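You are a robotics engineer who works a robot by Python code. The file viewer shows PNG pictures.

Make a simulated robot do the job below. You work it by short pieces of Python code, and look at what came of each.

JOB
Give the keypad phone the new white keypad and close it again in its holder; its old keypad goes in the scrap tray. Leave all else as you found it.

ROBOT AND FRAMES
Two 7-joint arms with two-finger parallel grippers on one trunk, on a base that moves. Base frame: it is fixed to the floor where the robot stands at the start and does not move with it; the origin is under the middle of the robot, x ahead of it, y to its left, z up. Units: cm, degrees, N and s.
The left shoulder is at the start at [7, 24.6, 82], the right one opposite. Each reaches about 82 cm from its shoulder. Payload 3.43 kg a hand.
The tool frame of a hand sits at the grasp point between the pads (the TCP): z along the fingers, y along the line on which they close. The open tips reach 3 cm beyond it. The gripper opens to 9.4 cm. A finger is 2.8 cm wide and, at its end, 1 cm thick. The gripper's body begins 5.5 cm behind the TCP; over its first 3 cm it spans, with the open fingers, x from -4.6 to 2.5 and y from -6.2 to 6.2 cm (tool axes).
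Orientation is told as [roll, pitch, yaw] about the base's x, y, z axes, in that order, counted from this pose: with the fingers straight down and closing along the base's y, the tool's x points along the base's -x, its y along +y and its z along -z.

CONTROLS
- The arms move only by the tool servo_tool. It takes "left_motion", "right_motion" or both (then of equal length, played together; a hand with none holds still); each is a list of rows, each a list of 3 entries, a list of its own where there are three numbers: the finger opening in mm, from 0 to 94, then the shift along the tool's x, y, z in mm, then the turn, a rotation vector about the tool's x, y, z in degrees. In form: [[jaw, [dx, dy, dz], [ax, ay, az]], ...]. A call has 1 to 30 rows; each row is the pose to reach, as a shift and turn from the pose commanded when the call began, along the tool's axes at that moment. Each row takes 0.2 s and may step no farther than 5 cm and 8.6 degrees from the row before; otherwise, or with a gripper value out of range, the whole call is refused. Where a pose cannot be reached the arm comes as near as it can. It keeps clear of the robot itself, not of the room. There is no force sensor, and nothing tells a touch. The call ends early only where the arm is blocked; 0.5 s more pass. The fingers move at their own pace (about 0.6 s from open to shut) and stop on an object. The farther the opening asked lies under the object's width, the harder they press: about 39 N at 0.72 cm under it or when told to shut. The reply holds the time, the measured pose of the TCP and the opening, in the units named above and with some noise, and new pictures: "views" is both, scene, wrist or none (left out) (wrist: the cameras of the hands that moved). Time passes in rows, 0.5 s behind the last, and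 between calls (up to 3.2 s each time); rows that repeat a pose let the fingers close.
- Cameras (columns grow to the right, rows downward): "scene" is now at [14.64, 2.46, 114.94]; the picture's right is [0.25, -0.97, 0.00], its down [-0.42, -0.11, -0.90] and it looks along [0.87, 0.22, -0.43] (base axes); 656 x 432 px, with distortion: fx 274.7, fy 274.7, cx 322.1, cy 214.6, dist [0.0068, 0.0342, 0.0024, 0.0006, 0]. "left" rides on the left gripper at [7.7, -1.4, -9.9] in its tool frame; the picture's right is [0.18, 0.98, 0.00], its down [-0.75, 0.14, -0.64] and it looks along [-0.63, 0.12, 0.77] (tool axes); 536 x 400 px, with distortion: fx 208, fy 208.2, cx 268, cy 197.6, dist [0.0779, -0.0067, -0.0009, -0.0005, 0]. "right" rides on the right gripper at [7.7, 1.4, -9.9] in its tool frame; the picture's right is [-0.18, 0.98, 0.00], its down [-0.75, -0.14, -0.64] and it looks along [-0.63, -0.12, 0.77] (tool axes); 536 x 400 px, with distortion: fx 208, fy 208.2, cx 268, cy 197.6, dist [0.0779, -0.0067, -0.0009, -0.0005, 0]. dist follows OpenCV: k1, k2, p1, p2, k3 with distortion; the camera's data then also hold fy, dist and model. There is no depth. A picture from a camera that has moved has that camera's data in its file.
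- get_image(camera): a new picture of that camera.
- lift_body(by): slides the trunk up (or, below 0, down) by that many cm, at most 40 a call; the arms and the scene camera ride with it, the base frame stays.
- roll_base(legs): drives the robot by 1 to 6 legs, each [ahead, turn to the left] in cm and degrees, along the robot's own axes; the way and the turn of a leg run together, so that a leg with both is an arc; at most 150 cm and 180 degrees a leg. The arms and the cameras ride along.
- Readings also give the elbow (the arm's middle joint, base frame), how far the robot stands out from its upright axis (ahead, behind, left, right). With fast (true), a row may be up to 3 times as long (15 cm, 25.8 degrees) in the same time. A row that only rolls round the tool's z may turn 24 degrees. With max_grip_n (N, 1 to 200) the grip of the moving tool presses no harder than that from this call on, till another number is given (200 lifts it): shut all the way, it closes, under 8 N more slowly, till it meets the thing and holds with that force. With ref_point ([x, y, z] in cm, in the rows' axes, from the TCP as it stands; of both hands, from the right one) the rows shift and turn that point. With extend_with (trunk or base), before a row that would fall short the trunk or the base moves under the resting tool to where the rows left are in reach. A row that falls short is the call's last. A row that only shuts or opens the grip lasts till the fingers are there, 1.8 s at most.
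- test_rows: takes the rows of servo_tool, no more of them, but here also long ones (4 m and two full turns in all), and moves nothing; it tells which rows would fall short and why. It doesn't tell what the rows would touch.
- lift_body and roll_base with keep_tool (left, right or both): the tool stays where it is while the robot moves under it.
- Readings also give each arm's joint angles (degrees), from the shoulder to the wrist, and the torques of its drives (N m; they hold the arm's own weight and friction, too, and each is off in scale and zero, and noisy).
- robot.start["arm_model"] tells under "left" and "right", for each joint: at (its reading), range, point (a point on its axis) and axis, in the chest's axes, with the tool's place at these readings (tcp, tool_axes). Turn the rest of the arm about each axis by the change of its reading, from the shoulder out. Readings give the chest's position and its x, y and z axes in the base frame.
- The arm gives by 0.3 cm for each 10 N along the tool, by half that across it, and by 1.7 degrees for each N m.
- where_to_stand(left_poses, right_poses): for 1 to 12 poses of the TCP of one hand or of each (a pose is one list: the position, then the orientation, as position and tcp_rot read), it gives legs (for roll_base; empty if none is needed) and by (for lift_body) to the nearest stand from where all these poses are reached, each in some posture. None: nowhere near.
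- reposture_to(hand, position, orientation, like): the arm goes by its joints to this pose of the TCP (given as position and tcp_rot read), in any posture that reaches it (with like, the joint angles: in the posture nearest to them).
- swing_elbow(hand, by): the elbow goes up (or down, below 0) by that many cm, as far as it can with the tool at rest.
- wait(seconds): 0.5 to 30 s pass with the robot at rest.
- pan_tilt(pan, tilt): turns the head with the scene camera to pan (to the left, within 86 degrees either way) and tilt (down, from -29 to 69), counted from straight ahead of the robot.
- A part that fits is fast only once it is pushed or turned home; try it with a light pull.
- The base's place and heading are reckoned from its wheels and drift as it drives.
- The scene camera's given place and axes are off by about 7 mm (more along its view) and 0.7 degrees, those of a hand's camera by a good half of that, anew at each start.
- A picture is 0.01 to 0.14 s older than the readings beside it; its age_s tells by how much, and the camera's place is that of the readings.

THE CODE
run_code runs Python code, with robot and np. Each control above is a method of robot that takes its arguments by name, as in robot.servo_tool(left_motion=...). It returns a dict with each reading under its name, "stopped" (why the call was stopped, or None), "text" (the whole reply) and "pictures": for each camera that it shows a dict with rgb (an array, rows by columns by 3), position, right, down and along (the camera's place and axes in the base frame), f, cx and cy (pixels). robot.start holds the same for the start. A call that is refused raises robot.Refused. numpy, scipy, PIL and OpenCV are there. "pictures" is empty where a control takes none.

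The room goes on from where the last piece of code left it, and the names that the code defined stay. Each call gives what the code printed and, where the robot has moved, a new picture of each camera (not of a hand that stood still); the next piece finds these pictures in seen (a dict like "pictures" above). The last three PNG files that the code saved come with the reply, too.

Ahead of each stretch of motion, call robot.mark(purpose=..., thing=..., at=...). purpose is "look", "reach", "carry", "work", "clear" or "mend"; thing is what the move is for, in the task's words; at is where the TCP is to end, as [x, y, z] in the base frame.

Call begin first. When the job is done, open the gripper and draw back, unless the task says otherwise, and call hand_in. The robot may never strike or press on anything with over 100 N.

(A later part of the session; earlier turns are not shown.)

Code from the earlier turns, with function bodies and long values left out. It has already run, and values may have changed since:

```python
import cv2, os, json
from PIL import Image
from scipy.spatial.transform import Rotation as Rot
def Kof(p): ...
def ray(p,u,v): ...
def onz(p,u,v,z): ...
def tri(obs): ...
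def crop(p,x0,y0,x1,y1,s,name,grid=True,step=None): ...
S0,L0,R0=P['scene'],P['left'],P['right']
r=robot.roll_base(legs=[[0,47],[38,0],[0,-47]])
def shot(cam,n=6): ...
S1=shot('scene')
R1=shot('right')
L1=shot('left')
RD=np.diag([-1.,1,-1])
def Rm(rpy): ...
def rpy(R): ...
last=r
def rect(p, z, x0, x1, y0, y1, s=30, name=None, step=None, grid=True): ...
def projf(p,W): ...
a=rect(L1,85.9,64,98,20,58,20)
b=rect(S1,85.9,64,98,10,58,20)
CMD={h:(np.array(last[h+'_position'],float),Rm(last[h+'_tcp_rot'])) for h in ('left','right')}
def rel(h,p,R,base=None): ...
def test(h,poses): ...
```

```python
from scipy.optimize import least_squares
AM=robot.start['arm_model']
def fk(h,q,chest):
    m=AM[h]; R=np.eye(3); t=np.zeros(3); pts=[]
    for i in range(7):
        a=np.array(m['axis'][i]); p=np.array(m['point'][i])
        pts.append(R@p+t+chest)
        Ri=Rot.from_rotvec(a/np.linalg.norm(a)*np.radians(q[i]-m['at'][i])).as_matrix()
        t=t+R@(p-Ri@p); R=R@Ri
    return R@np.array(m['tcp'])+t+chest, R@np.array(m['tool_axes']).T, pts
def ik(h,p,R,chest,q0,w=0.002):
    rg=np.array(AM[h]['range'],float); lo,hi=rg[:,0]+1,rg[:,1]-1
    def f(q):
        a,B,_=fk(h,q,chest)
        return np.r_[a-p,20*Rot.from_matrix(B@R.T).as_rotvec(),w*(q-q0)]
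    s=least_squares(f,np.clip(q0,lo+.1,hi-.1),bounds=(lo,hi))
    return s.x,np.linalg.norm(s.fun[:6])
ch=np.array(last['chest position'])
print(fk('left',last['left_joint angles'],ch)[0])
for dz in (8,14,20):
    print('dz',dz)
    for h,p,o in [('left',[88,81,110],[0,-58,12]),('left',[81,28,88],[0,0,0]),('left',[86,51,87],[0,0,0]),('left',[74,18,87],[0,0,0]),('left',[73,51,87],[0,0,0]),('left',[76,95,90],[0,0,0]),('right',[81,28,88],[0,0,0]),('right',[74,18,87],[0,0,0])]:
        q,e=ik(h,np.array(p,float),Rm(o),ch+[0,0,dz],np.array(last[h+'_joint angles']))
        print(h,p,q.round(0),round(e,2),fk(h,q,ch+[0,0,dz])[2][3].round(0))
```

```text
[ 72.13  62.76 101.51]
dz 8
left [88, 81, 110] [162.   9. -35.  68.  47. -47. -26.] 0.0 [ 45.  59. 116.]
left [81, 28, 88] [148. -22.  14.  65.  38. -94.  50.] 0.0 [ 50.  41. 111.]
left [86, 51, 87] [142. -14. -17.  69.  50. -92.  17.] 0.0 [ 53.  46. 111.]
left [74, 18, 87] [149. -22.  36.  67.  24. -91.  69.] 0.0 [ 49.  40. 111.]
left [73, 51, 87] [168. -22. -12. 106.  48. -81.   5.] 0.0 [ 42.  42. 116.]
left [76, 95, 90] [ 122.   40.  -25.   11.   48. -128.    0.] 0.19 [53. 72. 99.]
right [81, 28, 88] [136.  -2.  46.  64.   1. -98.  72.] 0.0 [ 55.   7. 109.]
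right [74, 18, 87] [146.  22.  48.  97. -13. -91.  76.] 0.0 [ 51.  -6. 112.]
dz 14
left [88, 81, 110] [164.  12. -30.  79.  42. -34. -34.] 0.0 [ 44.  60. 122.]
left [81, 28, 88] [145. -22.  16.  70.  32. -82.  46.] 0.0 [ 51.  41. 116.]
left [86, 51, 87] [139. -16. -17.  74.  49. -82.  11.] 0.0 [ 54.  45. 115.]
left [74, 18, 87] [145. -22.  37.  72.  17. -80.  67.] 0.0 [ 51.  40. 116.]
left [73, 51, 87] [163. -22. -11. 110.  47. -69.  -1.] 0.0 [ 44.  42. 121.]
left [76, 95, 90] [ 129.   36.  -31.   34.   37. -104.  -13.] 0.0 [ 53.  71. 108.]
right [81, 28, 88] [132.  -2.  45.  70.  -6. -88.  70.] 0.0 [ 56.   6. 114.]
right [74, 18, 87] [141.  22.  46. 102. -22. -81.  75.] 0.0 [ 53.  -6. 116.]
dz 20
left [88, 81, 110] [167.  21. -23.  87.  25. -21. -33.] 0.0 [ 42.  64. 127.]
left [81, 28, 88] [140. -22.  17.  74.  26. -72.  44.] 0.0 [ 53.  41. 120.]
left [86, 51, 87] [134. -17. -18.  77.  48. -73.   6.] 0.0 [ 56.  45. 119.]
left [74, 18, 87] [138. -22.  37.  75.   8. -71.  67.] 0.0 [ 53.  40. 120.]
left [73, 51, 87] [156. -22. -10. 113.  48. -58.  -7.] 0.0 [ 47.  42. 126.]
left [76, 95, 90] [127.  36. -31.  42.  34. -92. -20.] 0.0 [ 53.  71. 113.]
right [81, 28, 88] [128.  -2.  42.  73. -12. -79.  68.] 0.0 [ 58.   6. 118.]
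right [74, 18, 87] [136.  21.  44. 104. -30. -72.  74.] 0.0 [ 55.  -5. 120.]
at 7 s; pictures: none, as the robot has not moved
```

```python
from scipy.spatial.transform import Slerp
JAW={'left':94,'right':94}
def sync(r,hs=('left','right')):
    for h in hs: CMD[h]=(np.array(r[h+'_position'],float),Rm(r[h+'_tcp_rot']))
def path(h,wps,v=3.5,w=7.5,n=None,ease=True,start=None):
    """wps: list of (pos, rpy or R, jaw). returns list of (p,R,jaw) rows, corners rounded by sampling"""
    p0,R0_=start or CMD[h]
    Ps=[np.array(p0,float)];Rs=[R0_];Js=[JAW[h]]
    for p,o,j in wps:
        Ps.append(np.array(p,float)); Rs.append(Rs[-1] if o is None else (o if np.ndim(o)==2 else Rm(o))); Js.append(Js[-1] if j is None else j)
    c=[0]
    for i in range(1,len(Ps)):
        c.append(c[-1]+max(np.linalg.norm(Ps[i]-Ps[i-1])/v,np.degrees(Rot.from_matrix(Rs[i-1].T@Rs[i]).magnitude())/w,1e-3))
    c=np.array(c);T=c[-1]
    N=n or int(np.ceil(T+(1.0 if ease and T>1.5 else 0)))
    u=np.arange(1,N+1)/N
    if ease and N>2:
        sp=np.ones(N); sp[0]=sp[-1]=.5; u=np.cumsum(sp)/sp.sum()
    s=np.clip(u*T,0,T); sl=Slerp(c,Rot.from_matrix(Rs))
    Ps=np.array(Ps)
    return [(np.array([np.interp(x,c,Ps[:,k]) for k in range(3)]),sl(x).as_matrix(),float(np.interp(x,c,Js))) for x in s]
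def play(rows_by_hand,views='none',**kw):
    global last
    n=max(len(v) for v in rows_by_hand.values())
    rb={h:v+[v[-1]]*(n-len(v)) for h,v in rows_by_hand.items()}
    for i in range(0,n,30):
        a={h+'_motion':[[round(j,2),*rel(h,p,R)] for p,R,j in v[i:i+30]] for h,v in rb.items()}
        if views!='none': a['views']=views
        last=robot.servo_tool(**a,**kw)
        for h,v in rb.items():
            p,R,j=v[i:i+30][-1]; CMD[h]=(np.array(p),R); JAW[h]=j
        if last['stopped']:
            print('STOPPED',last['stopped']); print(last['text']); break
    for h in rb: print(h,'t',last['t'],'pos',last[h+'_position'],'rot',last[h+'_tcp_rot'],'open',last[h+'_opening'],'| cmd',CMD[h][0],rpy(CMD[h][1]))
    return last
def go(h,wps,v=3.5,w=7.5,n=None,**kw): return play({h:path(h,wps,v,w,n)},**kw)
def tst(h,rows): return robot.test_rows(**{h+'_motion':[[j,*rel(h,p,R)] for p,R,j in rows]})['text']
robot.mark(purpose="look",thing="instruction card of the keypad phone",at=[88,81,112])
last=robot.lift_body(by=12); print(last['text']); sync(last)
rows=path('left',[([87,81,112.5],[0,-53,8],94)])
print(len(rows),tst('left',rows))
```

```text
t: 8.9
left_position: [72.38, 62.4, 113.43]
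left_tcp_rot: [0.0, 0.0, -0.4]
left_opening: 9.38
left_joint angles: [168.9, -1.9, -21.2, 66.9, 52.8, -129.8, 27.8]
left_joint torques: [11.05, -1.62, -0.59, -8.0, 0.01, -0.09, 0.09]
left_elbow: [41.81, 52.17, 121.87]
right_position: [62.04, 21.54, 114.25]
right_tcp_rot: [0.1, 0.1, -0.3]
right_opening: 9.38
right_joint angles: [169.6, 14.1, 54.0, 79.3, 31.8, -133.2, 97.9]
right_joint torques: [11.75, 2.65, 3.6, -8.14, 0.1, -0.05, 0.01]
right_elbow: [40.24, -1.7, 121.84]
trunk travel left (down, up): [-52.0, 32.0]
robot x, y, heading: [26.69, 27.96, -0.5]
stands out: [51.1, 27.2, 41.1, 37.1]
chest position: [26.64, 28.04, 94.08]
chest axes: [[1.0, -0.0065, -0.0003], [0.0065, 1.0, -0.0002], [0.0003, 0.0001, 1.0]]
head pan, tilt: [14.3, 25.8]
9 every row is in reach
at 9 s; pictures: scene, right, left
```

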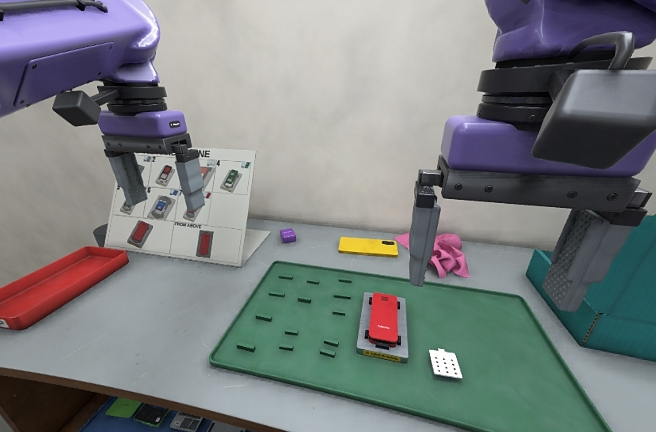

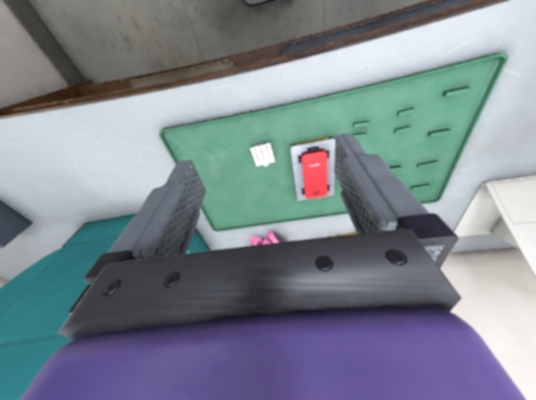

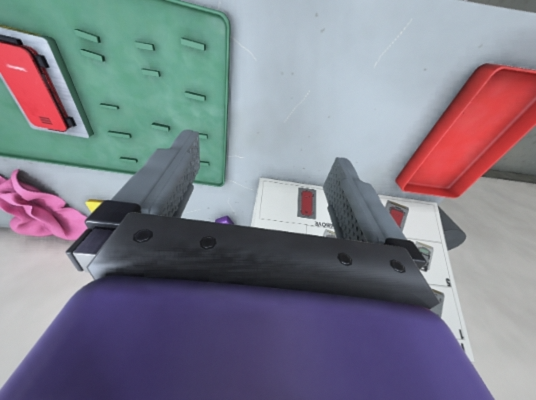

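```python
S2=shot('scene');R2=shot('right');L2=shot('left')
crop(S2,95,135,265,275,7,'a.png')
print('card TR',tri([(S1,250,100),(S2,255.5,149.5),(S0,217,95)]))
print('card BR',tri([(S2,241,266),(L2,259.5,179)]))
crop(L2,0,10,110,150,7,'b.png')
```

```text
card TR (array([109.07,  65.43, 110.73]), [0.19548040325534197, 0.1606762742372211, 0.19787907364608434])
card BR (array([91.65, 63.94, 84.96]), [0.1263451631143057, 0.12634516311429675])
at 9 s; pictures: a.png, b.png
```

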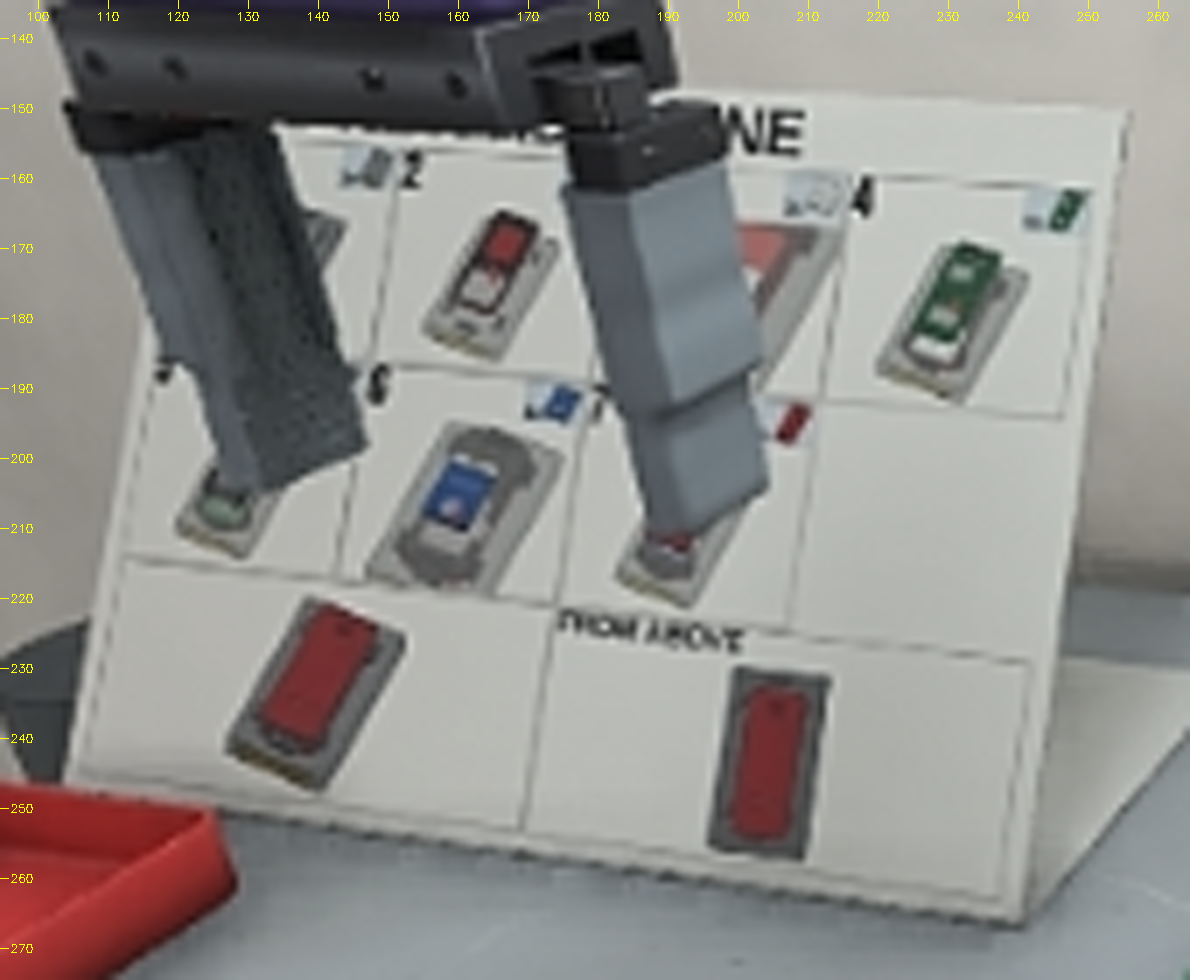

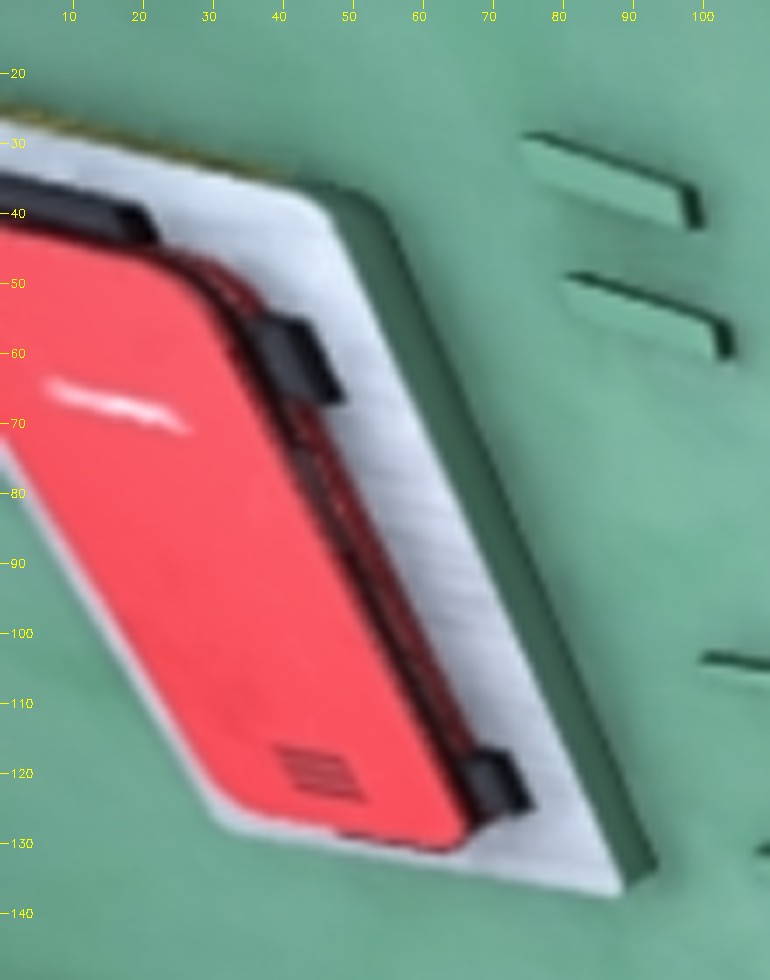

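```python
CAMT={}
for h,p in (('left',L2),('right',R2)):
    R=CMD[h][1]; CAMT[h]=dict(t=np.array([7.7,-1.4 if h=='left' else 1.4,-9.9]),A=np.stack([R.T@p[k] for k in ('right','down','along')],1),base=p)
def vcam(h,p,R):
    c=dict(CAMT[h]['base']); A=R@CAMT[h]['A']; c['position']=np.array(p)+R@CAMT[h]['t']; c['right'],c['down'],c['along']=A.T; return c
BR=np.array([91.6,63.9,85]);BL=np.array([90.6,105.4,85]);UP=np.array([17.4,.5,25.7])
def card(a,b): return BL+(BR-BL)*a+UP*b
def simv(p,o):
    c=vcam('left',p,Rm(o)); im=L2['rgb'].copy()
    for i in range(7):
        a0=.025+.2375*(i%4); b0=.62-.27*(i//4)
        q=projf(c,[card(a0,b0),card(a0+.2375,b0),card(a0+.2375,b0+.27),card(a0,b0+.27)])
        cv2.polylines(im,[q.round().astype(np.int32)],True,(255,255,0),1); cv2.putText(im,str(i+1),tuple(q.mean(0).astype(int).tolist()),0,.5,(0,0,255),2)
    return im
ims=[simv(*x) for x in [([87,81,112.5],[0,-53,8]),([90,82,114],[0,-58,0]),([91,80,112],[0,-64,5]),([93,82,113],[-8,-62,0])]]
Image.fromarray(np.vstack([np.hstack(ims[:2]),np.hstack(ims[2:])])).save('a.png')
for x in [([90,82,114],[0,-58,0]),([91,80,112],[0,-64,5]),([93,82,113],[-8,-62,0])]: print(test('left',[x]))
```

```text
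every row is in reach
every row is in reach
every row is in reach
at 9 s; pictures: scene, a.png
```

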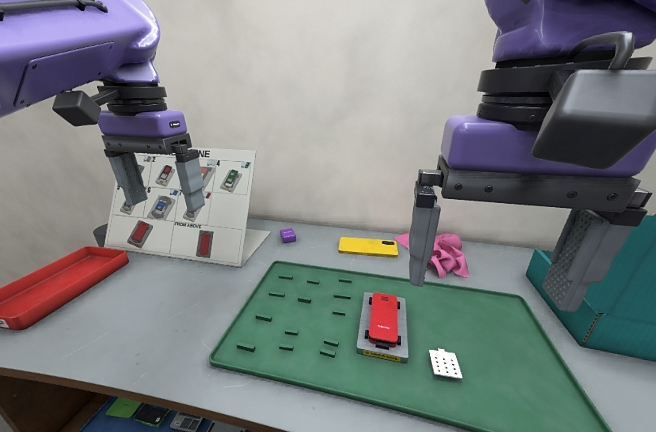

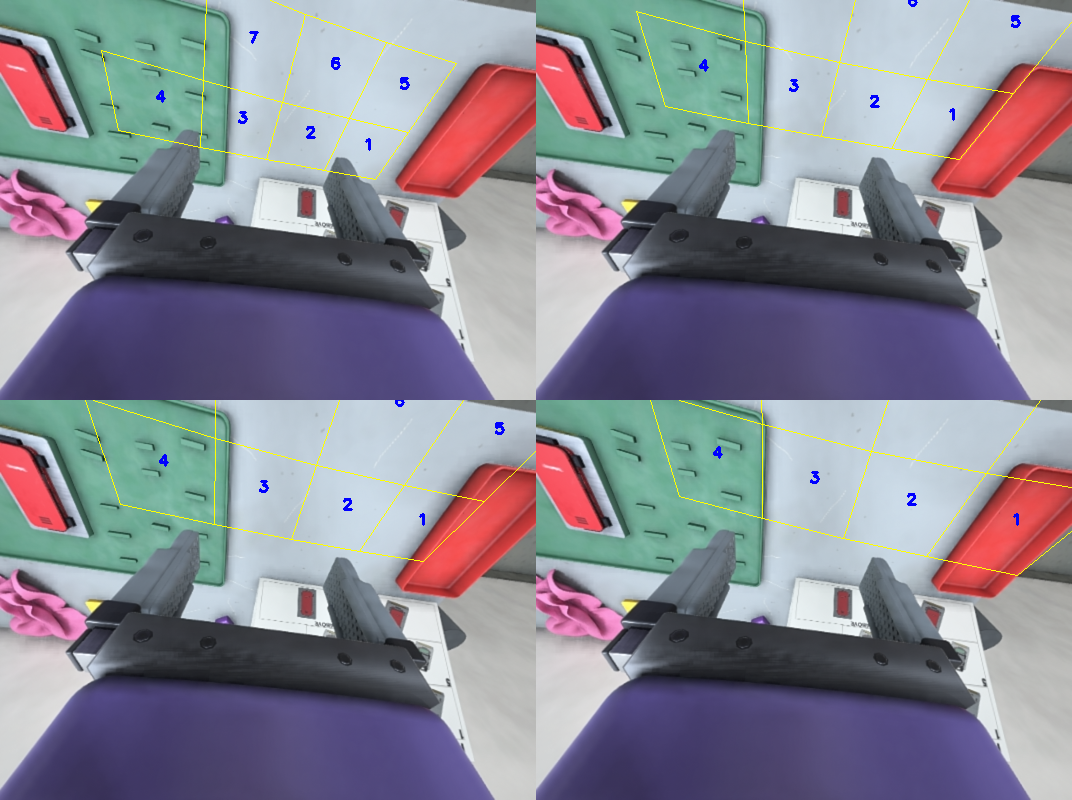

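```python
robot.mark(purpose="look",thing="instruction card of the keypad phone",at=[87.5,81,111.5])
go('left',[([87.5,81,111.5],[0,-52,6],94)])
L3=shot('left',10)
def cardimg(p,s=30):
    W,H=int(41.5*s),int(31*s*.7)
    a,b=np.meshgrid((np.arange(W)+.5)/W,1-.7*(np.arange(H)+.5)/H)
    X=BL+(BR-BL)*a.reshape(-1,1)+UP*b.reshape(-1,1)
    uv=projf(p,X).reshape(H,W,2).astype(np.float32)
    return cv2.remap(p['rgb'],uv[...,0],uv[...,1],cv2.INTER_LANCZOS4)
ci=cardimg(L3,60)
Image.fromarray(ci[:,:1300]).save('a.png');Image.fromarray(ci[:,1190:]).save('b.png')
```

```text
left t 11.3 pos [87.32, 81.3, 111.7] rot [0.1, -52.0, 5.9] open 9.38 | cmd [ 87.5  81.  111.5] [ -0. -52.   6.]
at 11 s; pictures: scene, left, a.png, b.png
```

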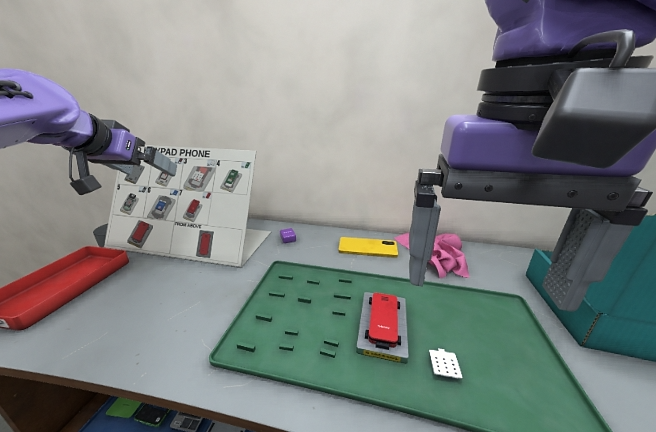

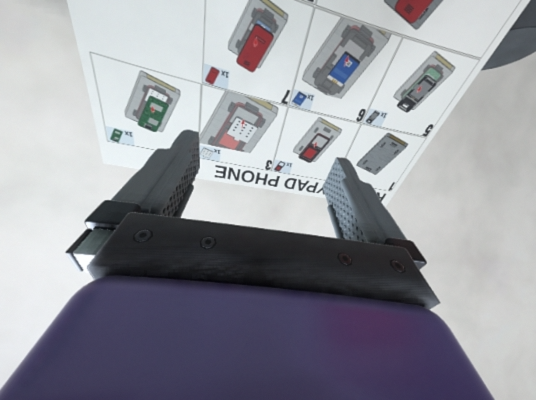

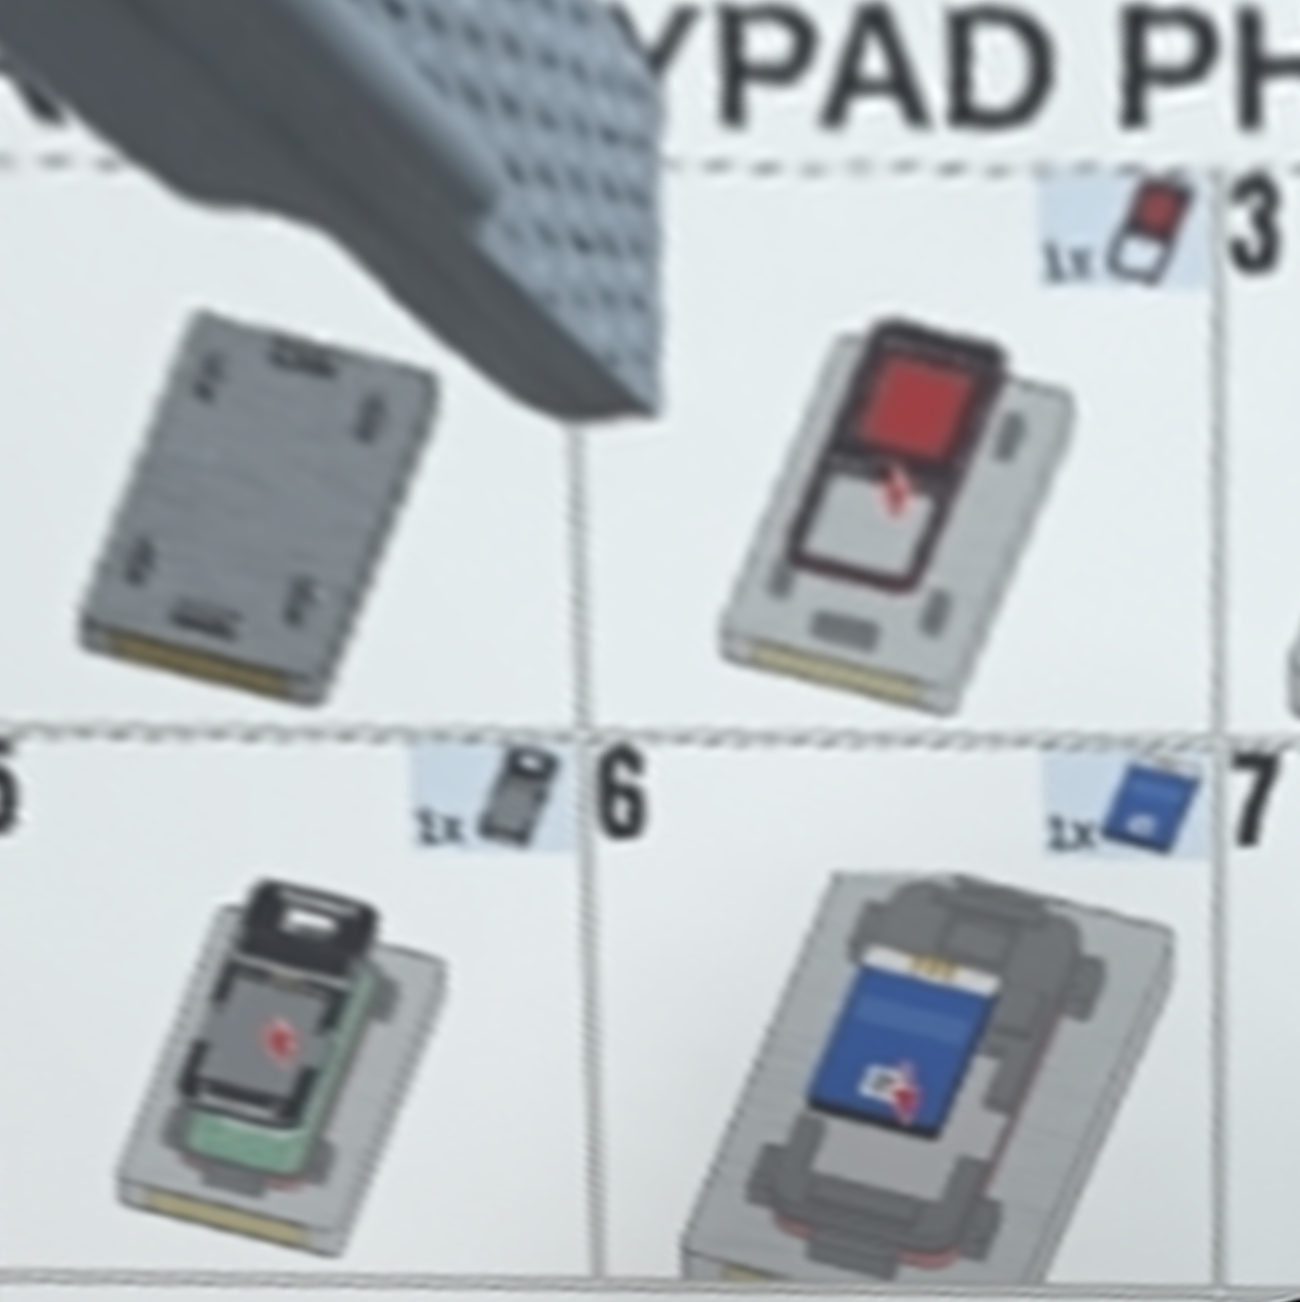

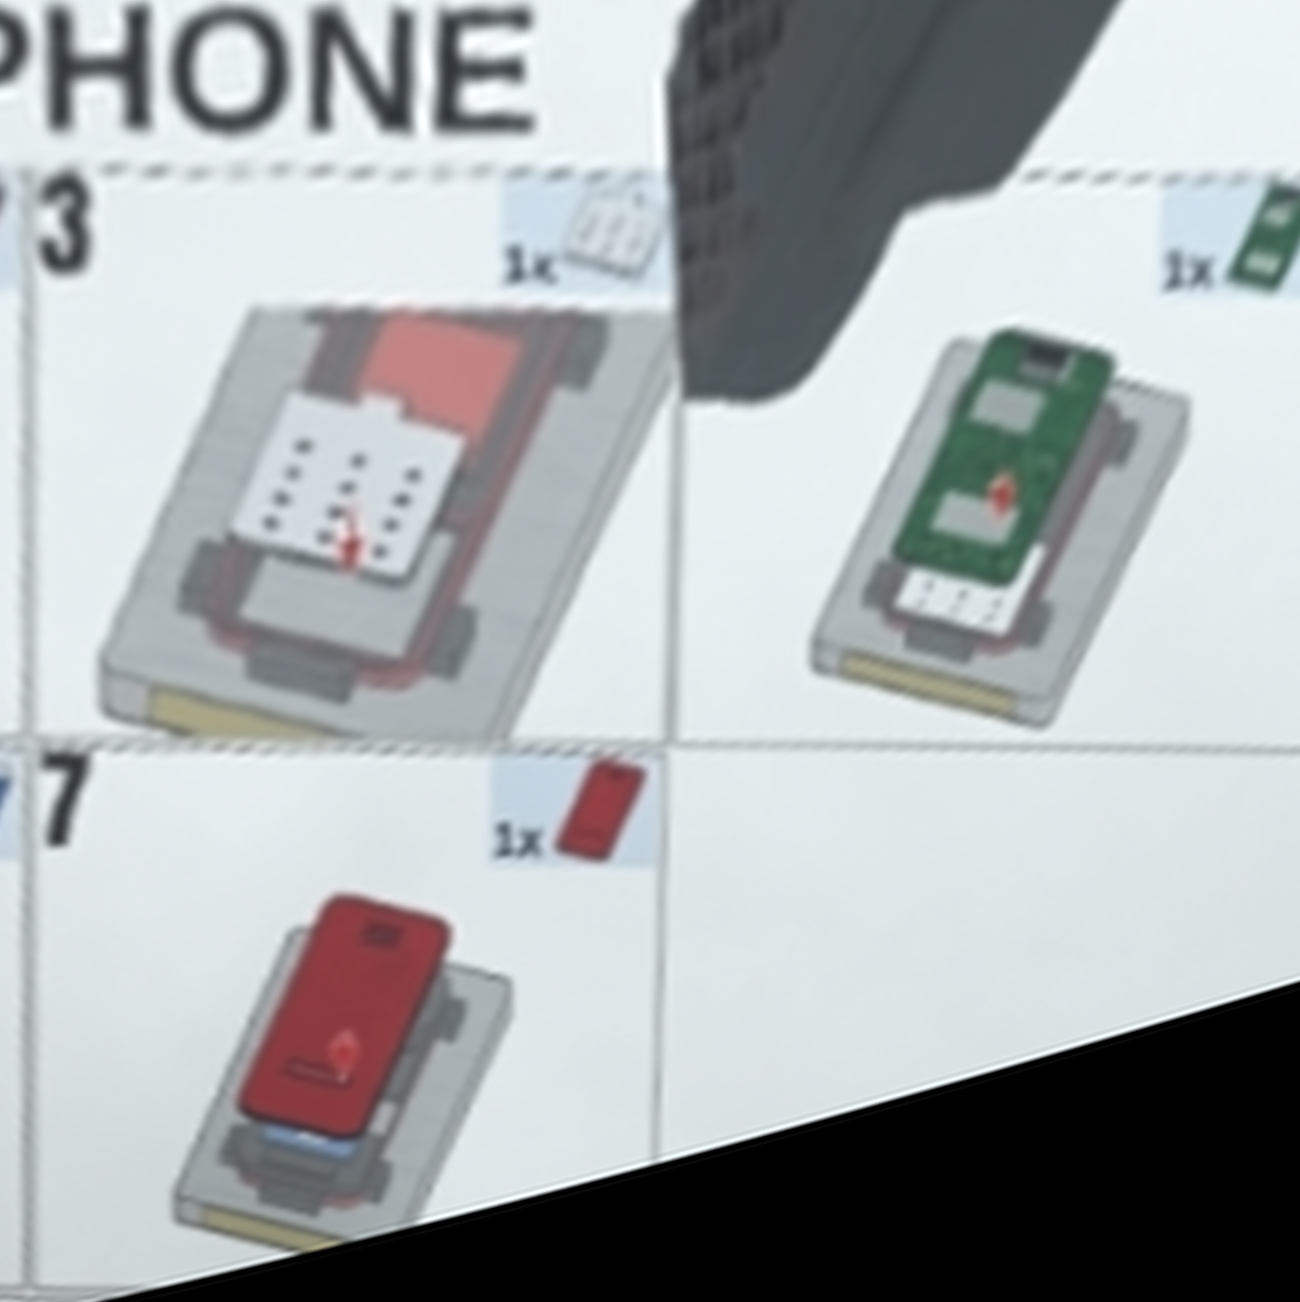

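```python
import time
t0=time.time()
ps=[robot.get_image(camera='left') for _ in range(12)]
print(time.time()-t0, ps[0]['text'], ps[-1]['taken'])
A=np.array([q['pictures']['left']['position'] for q in ps]);print(A.mean(0),A.std(0)*10)
A=np.array([q['pictures']['left']['along'] for q in ps]);print(A.std(0)*57.3)
print(np.std([q['pictures']['left']['rgb'].astype(float) for q in ps],0).mean())
def box(c,x0,x1,y0,y1,z0,z1,im,col):
    V=np.array([[x,y,z] for x in(x0,x1) for y in (y0,y1) for z in (z0,z1)]);q=projf(c,V).round().astype(int)
    for i in range(8):
        for b in (1,2,4):
            if not i&b: cv2.line(im,tuple(q[i].tolist()),tuple(q[i|b].tolist()),col,1)
ims=[]
for C,o in [([71,4,91],[0,-62,25]),([72,4,91],[0,-58,30]),([74,3,91],[0,-58,35]),([70,5,91],[0,-58,15])]:
    R=Rm(o);p=np.array(C)-R@CAMT['right']['t'];c=vcam('right',p,R);im=R2['rgb'].copy()
    box(c,76,87,26,30.7,86.5,88,im,(255,0,0));box(c,73.6,88,24.2,32.3,85.3,86.5,im,(0,0,255));box(c,72.3,77,16.4,20.4,86,86.2,im,(0,0,0))
    ims.append(im);print(p,'tip',p+R@[0,4.7,3],p+R@[0,-4.7,3],'body',p+R@[0,6.2,-6],'wrist',p+R@[0,0,-19],test('right',[(p,o)]))
Image.fromarray(np.vstack([np.hstack(ims[:2]),np.hstack(ims[2:])])).save('a.png')
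```

```text
5.901045560836792 taken 
[ 74.98  78.52 111.8 ] [0. 0. 0.]
[0. 0. 0.]
7.0424960369574325
[82.79  7.95 93.15] tip [83.2  13.33 91.74] [87.18  4.81 91.74] body [75.37 11.33 95.97] wrist [ 67.59   0.86 102.07] every row is in reach
[83.5   9.03 92.28] tip [83.36 14.37 90.69] [88.06  6.23 90.69] body [76.   11.85 95.46] wrist [ 69.55   0.97 102.35] every row is in reach
[85.02  9.01 92.28] tip [84.41 14.32 90.69] [89.8   6.62 90.69] body [77.3  11.17 95.46] wrist [ 71.82  -0.23 102.35] every row is in reach
[82.41  6.88 92.28] tip [83.65 12.08 90.69] [86.09  3.   90.69] body [75.89 11.55 95.46] wrist [ 66.85   2.71 102.35] every row is in reach
at 11 s; pictures: scene, a.png
```

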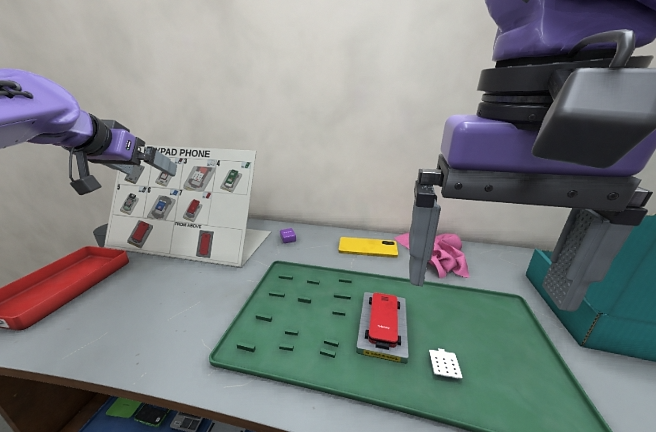

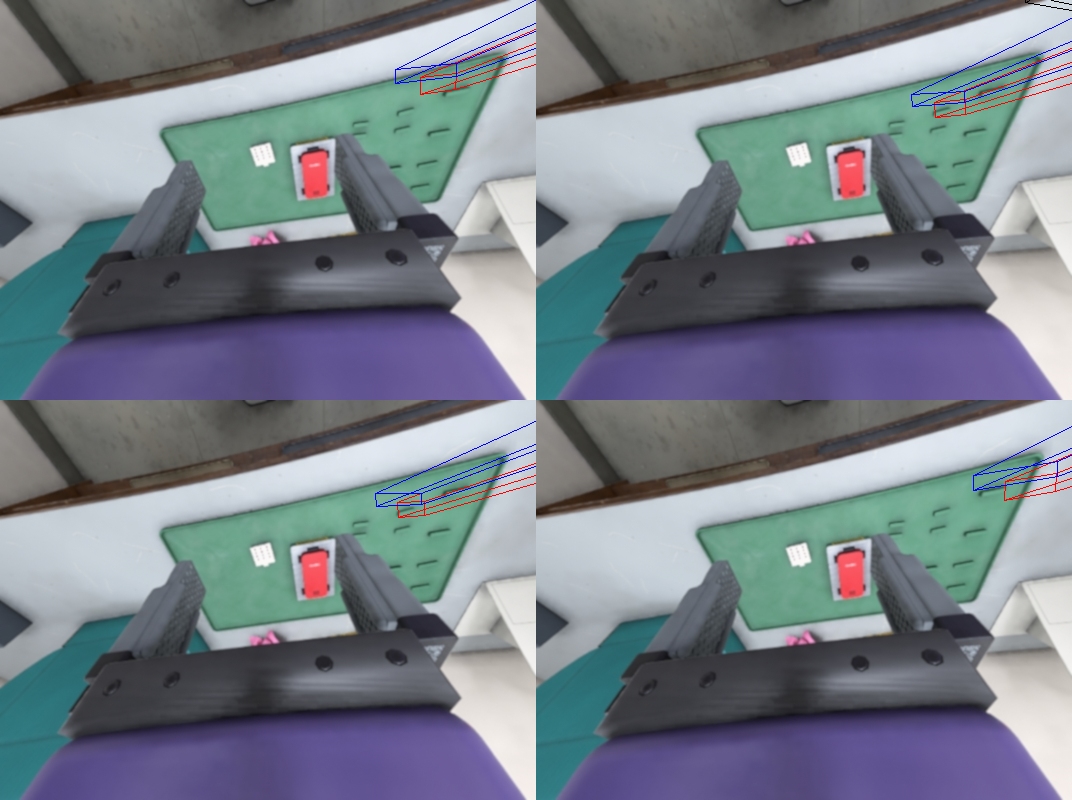

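```python
def tcp_from_cam(h,p):
    A=np.stack([p[k] for k in ('right','down','along')],1); R=A@np.linalg.inv(CAMT[h]['A'])
    return p['position']-R@CAMT[h]['t'],R
for h,p in (('left',L2),('left',L3),('right',R2)):
    a,R=tcp_from_cam(h,p);print(h,a,rpy(R))
o=[0,-58,42];pR=np.array([72,2.5,91.2])-Rm(o)@CAMT['right']['t']
rr=path('right',[(pR,o,10)],n=18)
ll=path('left',[([80,50,108],[0,-15,0],80),([77,30,102],[0,0,0],66)],n=18)
print(pR,tst('right',rr),tst('left',ll))
robot.mark(purpose="reach",thing="back cover of the keypad phone",at=[77,30,102])
play({'left':ll,'right':rr});print(last['text'])
L4=shot('left',10);R4=shot('right',10);S4=shot('scene',6)
crop(L4,170,70,370,250,6,'a.png');crop(R4,330,40,536,150,6,'b.png')
```

```text
left [ 72.45  62.47 113.61] [-0.   0.  -0.4]
left [ 87.31  81.22 111.76] [  0.13 -51.95   5.88]
right [ 61.96  21.28 114.37] [ 0.1  0.1 -0.3]
[82.21  9.81 92.48] every row is in reach every row is in reach
left t 15.7 pos [76.84, 29.88, 102.02] rot [0.2, -0.1, -0.1] open 6.61 | cmd [ 77.  30. 102.] [0. 0. 0.]
right t 15.7 pos [82.3, 9.63, 92.59] rot [-0.6, -58.0, 42.6] open 1.0 | cmd [82.21  9.81 92.48] [  0. -58.  42.]
t: 15.7
left_position: [76.84, 29.88, 102.02]
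left_tcp_rot: [0.2, -0.1, -0.1]
left_opening: 6.61
left_joint angles: [156.2, -9.6, 27.8, 66.0, 31.0, -107.6, 63.8]
left_joint torques: [13.56, 7.16, 0.15, -8.48, -0.14, -0.02, 0.01]
left_elbow: [47.82, 46.09, 118.83]
right_position: [82.3, 9.63, 92.59]
right_tcp_rot: [-0.6, -58.0, 42.6]
right_opening: 1.0
right_joint angles: [114.5, 69.9, 77.8, 116.7, -72.1, -44.4, 18.1]
right_joint torques: [16.82, -4.43, 11.43, -2.06, -0.11, 0.42, -0.01]
right_elbow: [45.01, -23.1, 98.86]
left joints allow a turn about the tool's z of: [300.0, -60.0]
right joints allow a turn about the tool's z of: [270.0, -190.0]
trunk travel left (down, up): [-52.0, 32.0]
robot x, y, heading: [26.69, 27.96, -0.5]
stands out: [59.1, 27.2, 30.9, 57.9]
chest position: [26.62, 28.01, 94.06]
chest axes: [[1.0, -0.0064, -0.0001], [0.0064, 1.0, 0.0003], [0.0001, -0.0003, 1.0]]
head pan, tilt: [14.3, 25.8]
at 16 s; pictures: scene, right, left, a.png, b.png
```

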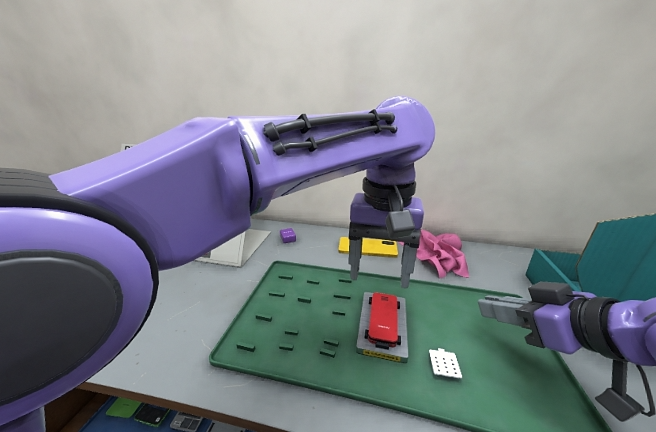

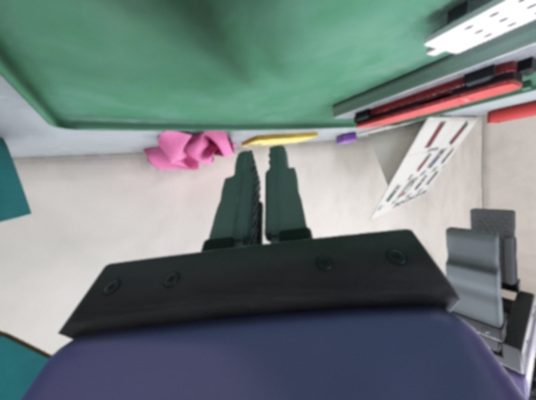

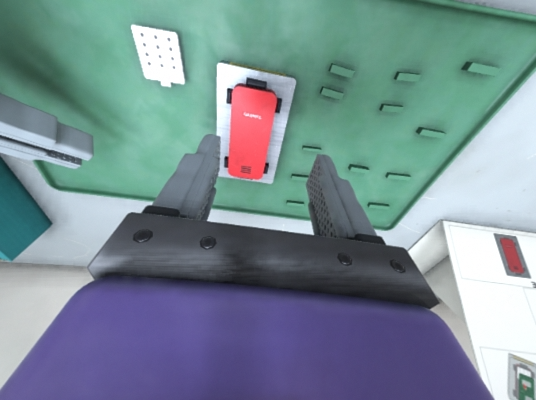

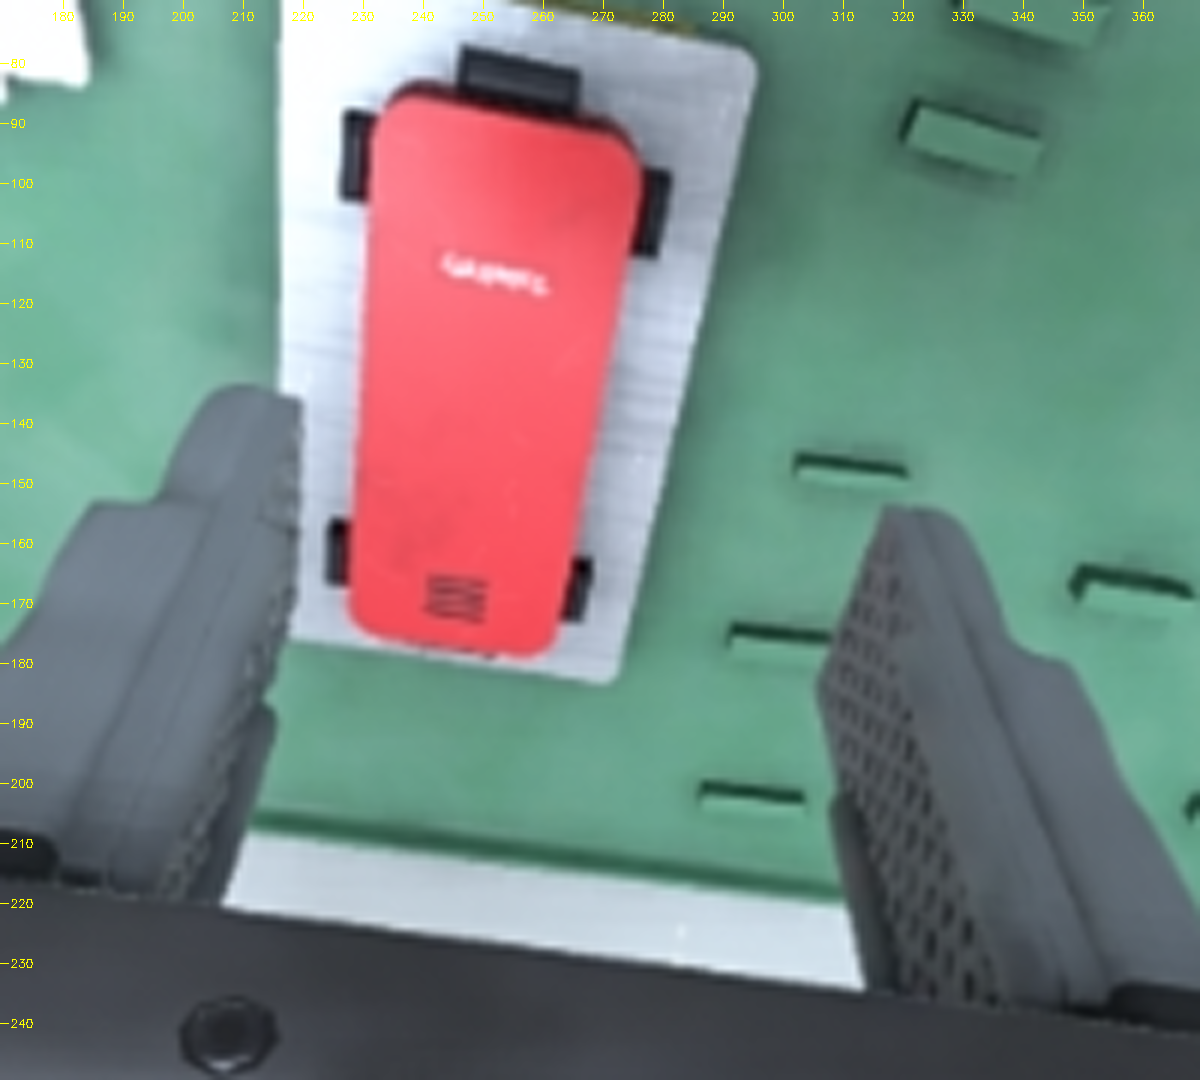

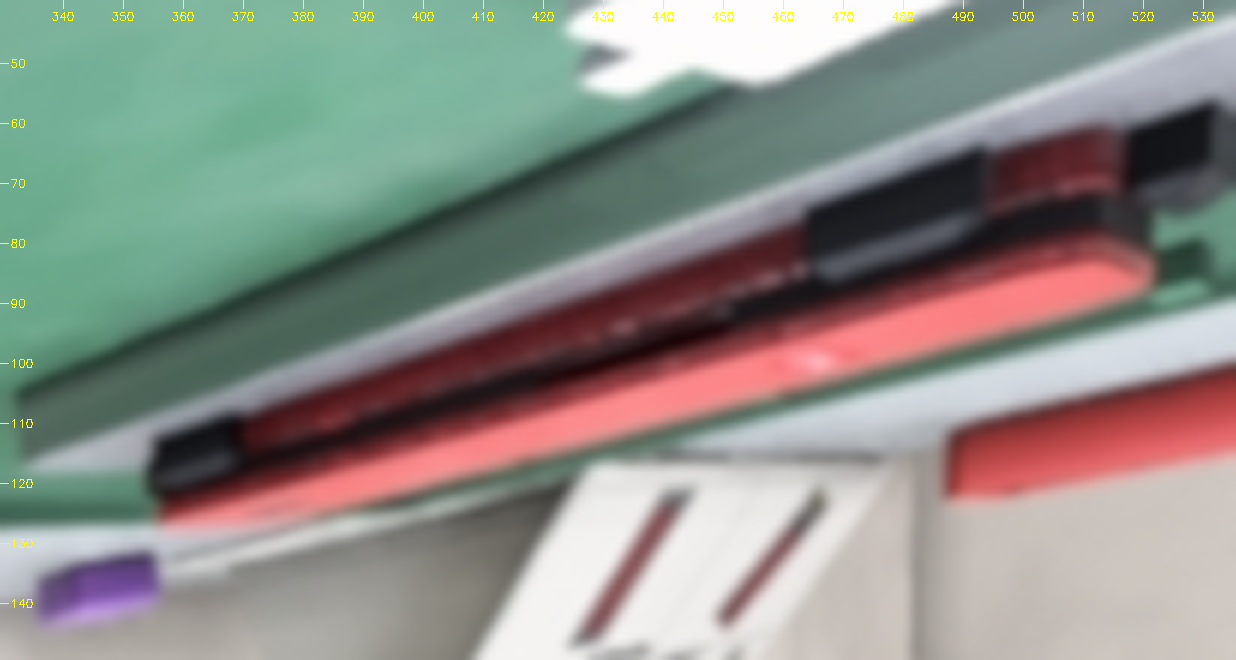

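```python
def side(p,y,x0,x1,z0,z1,s=80,name=None,grid=True):
    xs=x0+(np.arange(int((x1-x0)*s))+.5)/s; zs=z1-(np.arange(int((z1-z0)*s))+.5)/s
    X,Zz=np.meshgrid(xs,zs)
    uv=projf(p,np.stack([X.ravel(),np.full(X.size,y),Zz.ravel()],1)).reshape(X.shape+(2,)).astype(np.float32)
    im=cv2.remap(p['rgb'],uv[...,0],uv[...,1],cv2.INTER_CUBIC)
    if grid:
        for z in np.arange(np.ceil(z0*2)/2,z1,.5):
            Yp=int((z1-z)*s); cv2.line(im,(0,Yp),(10,Yp),(255,255,0),1); cv2.putText(im,'%g'%z,(12,Yp+4),0,0.4,(255,255,0),1)
        for x in np.arange(np.ceil(x0),x1,1):
            Xp=int((x-x0)*s); cv2.line(im,(Xp,0),(Xp,10),(255,255,0),1); cv2.putText(im,'%g'%x,(Xp-8,22),0,0.4,(255,255,0),1)
    if name: Image.fromarray(im).save(name)
    return im
def gam(p,g=.55):
    q=dict(p);q['rgb']=(255*(p['rgb']/255.)**g).astype(np.uint8);return q
for h,p in (('left',L4),('right',R4)):
    a,R=tcp_from_cam(h,p);print(h,a,rpy(R))
print('logo',tri([(L4,252,115),(L2,16.5,67.5),(S1,389.5,270.5),(R4,465,99.5)]))
print('spk',tri([(L4,245.5,169),(L2,45.5,120),(S1,390,247)]))
R4=shot('right',24)
side(gam(R4),25.9,73,89,84.5,89.5,85,'a.png')
rect(L4,87.9,71,90,14,34,55,'b.png')
```

```text
left [ 76.93  29.81 102.05] [ 0.17 -0.02 -0.17]
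right [82.16  9.46 92.56] [ -0.65 -57.93  42.75]
logo (array([77.56, 28.32, 88.16]), [0.20411298962260904, 0.2342145443028527, 0.3453404915053539, 0.13668613274861])
spk (array([84.49, 28.44, 88.29]), [0.22136331770453113, 0.20856366337083904, 0.23724263417909255])
at 16 s; pictures: a.png, b.png
```

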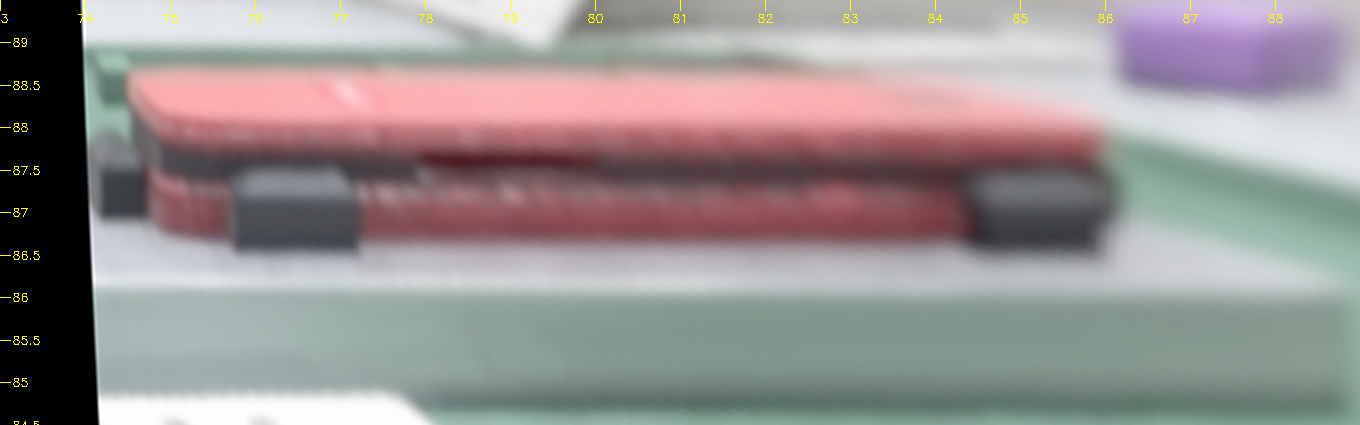

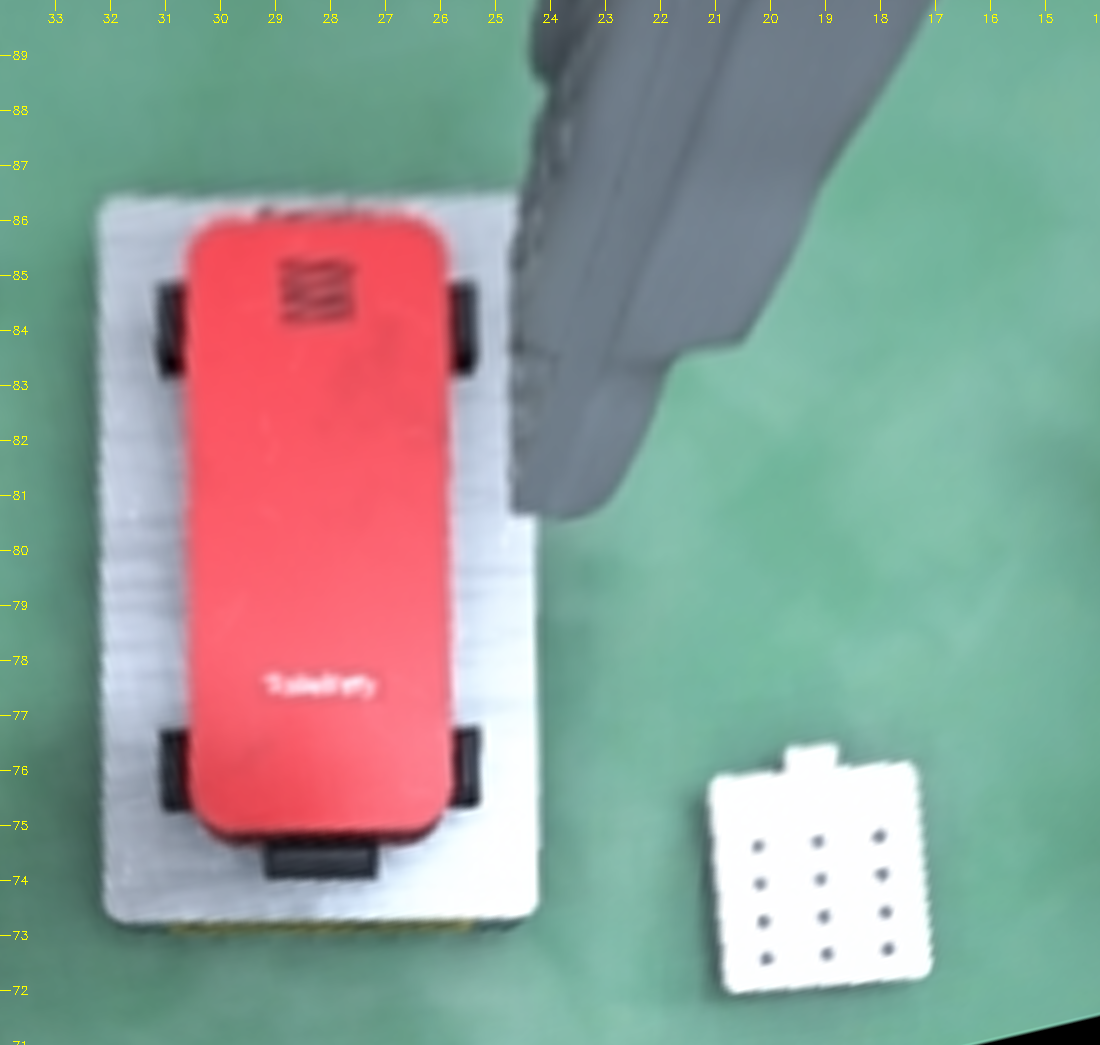

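```python
robot.mark(purpose="reach",thing="back cover of the keypad phone",at=[80.4,28.3,93.2])
go('left',[([80.45,28.35,93.2],[0,0,0.4],56)],v=2.5)
def look3(n=10):
    L=shot('left',n);R=shot('right',n);S=shot('scene',max(4,n//2))
    a,Rr=tcp_from_cam('left',L);print('cam tcp',a,rpy(Rr));L['cmd']=CMD['left'];L['read']=(last['left_position'],last['left_tcp_rot'],last['left_opening'])
    return L,R,S
L5,R5,S5=look3(14)
crop(L5,190,0,350,240,5,'a.png')
side(gam(R5),25.9,73,89,84.5,93.5,85,'b.png')
crop(S5,345,260,425,370,9,'c.png')
print(R5['position'],R4['position'],S5['position'],S4['position'],S2['position'])
```

```text
left t 17.5 pos [80.56, 28.38, 93.18] rot [-0.2, 0.3, 0.2] open 5.6 | cmd [80.45 28.35 93.2 ] [0.  0.  0.4]
cam tcp [80.54 28.28 93.36] [0.07 0.29 0.16]
[71.97  2.13 91.29] [71.98  2.11 91.28] [ 41.34  30.21 127.02] [ 41.33  30.21 126.91] [ 41.36  30.26 126.93]
at 18 s; pictures: scene, left, a.png, b.png, c.png
```

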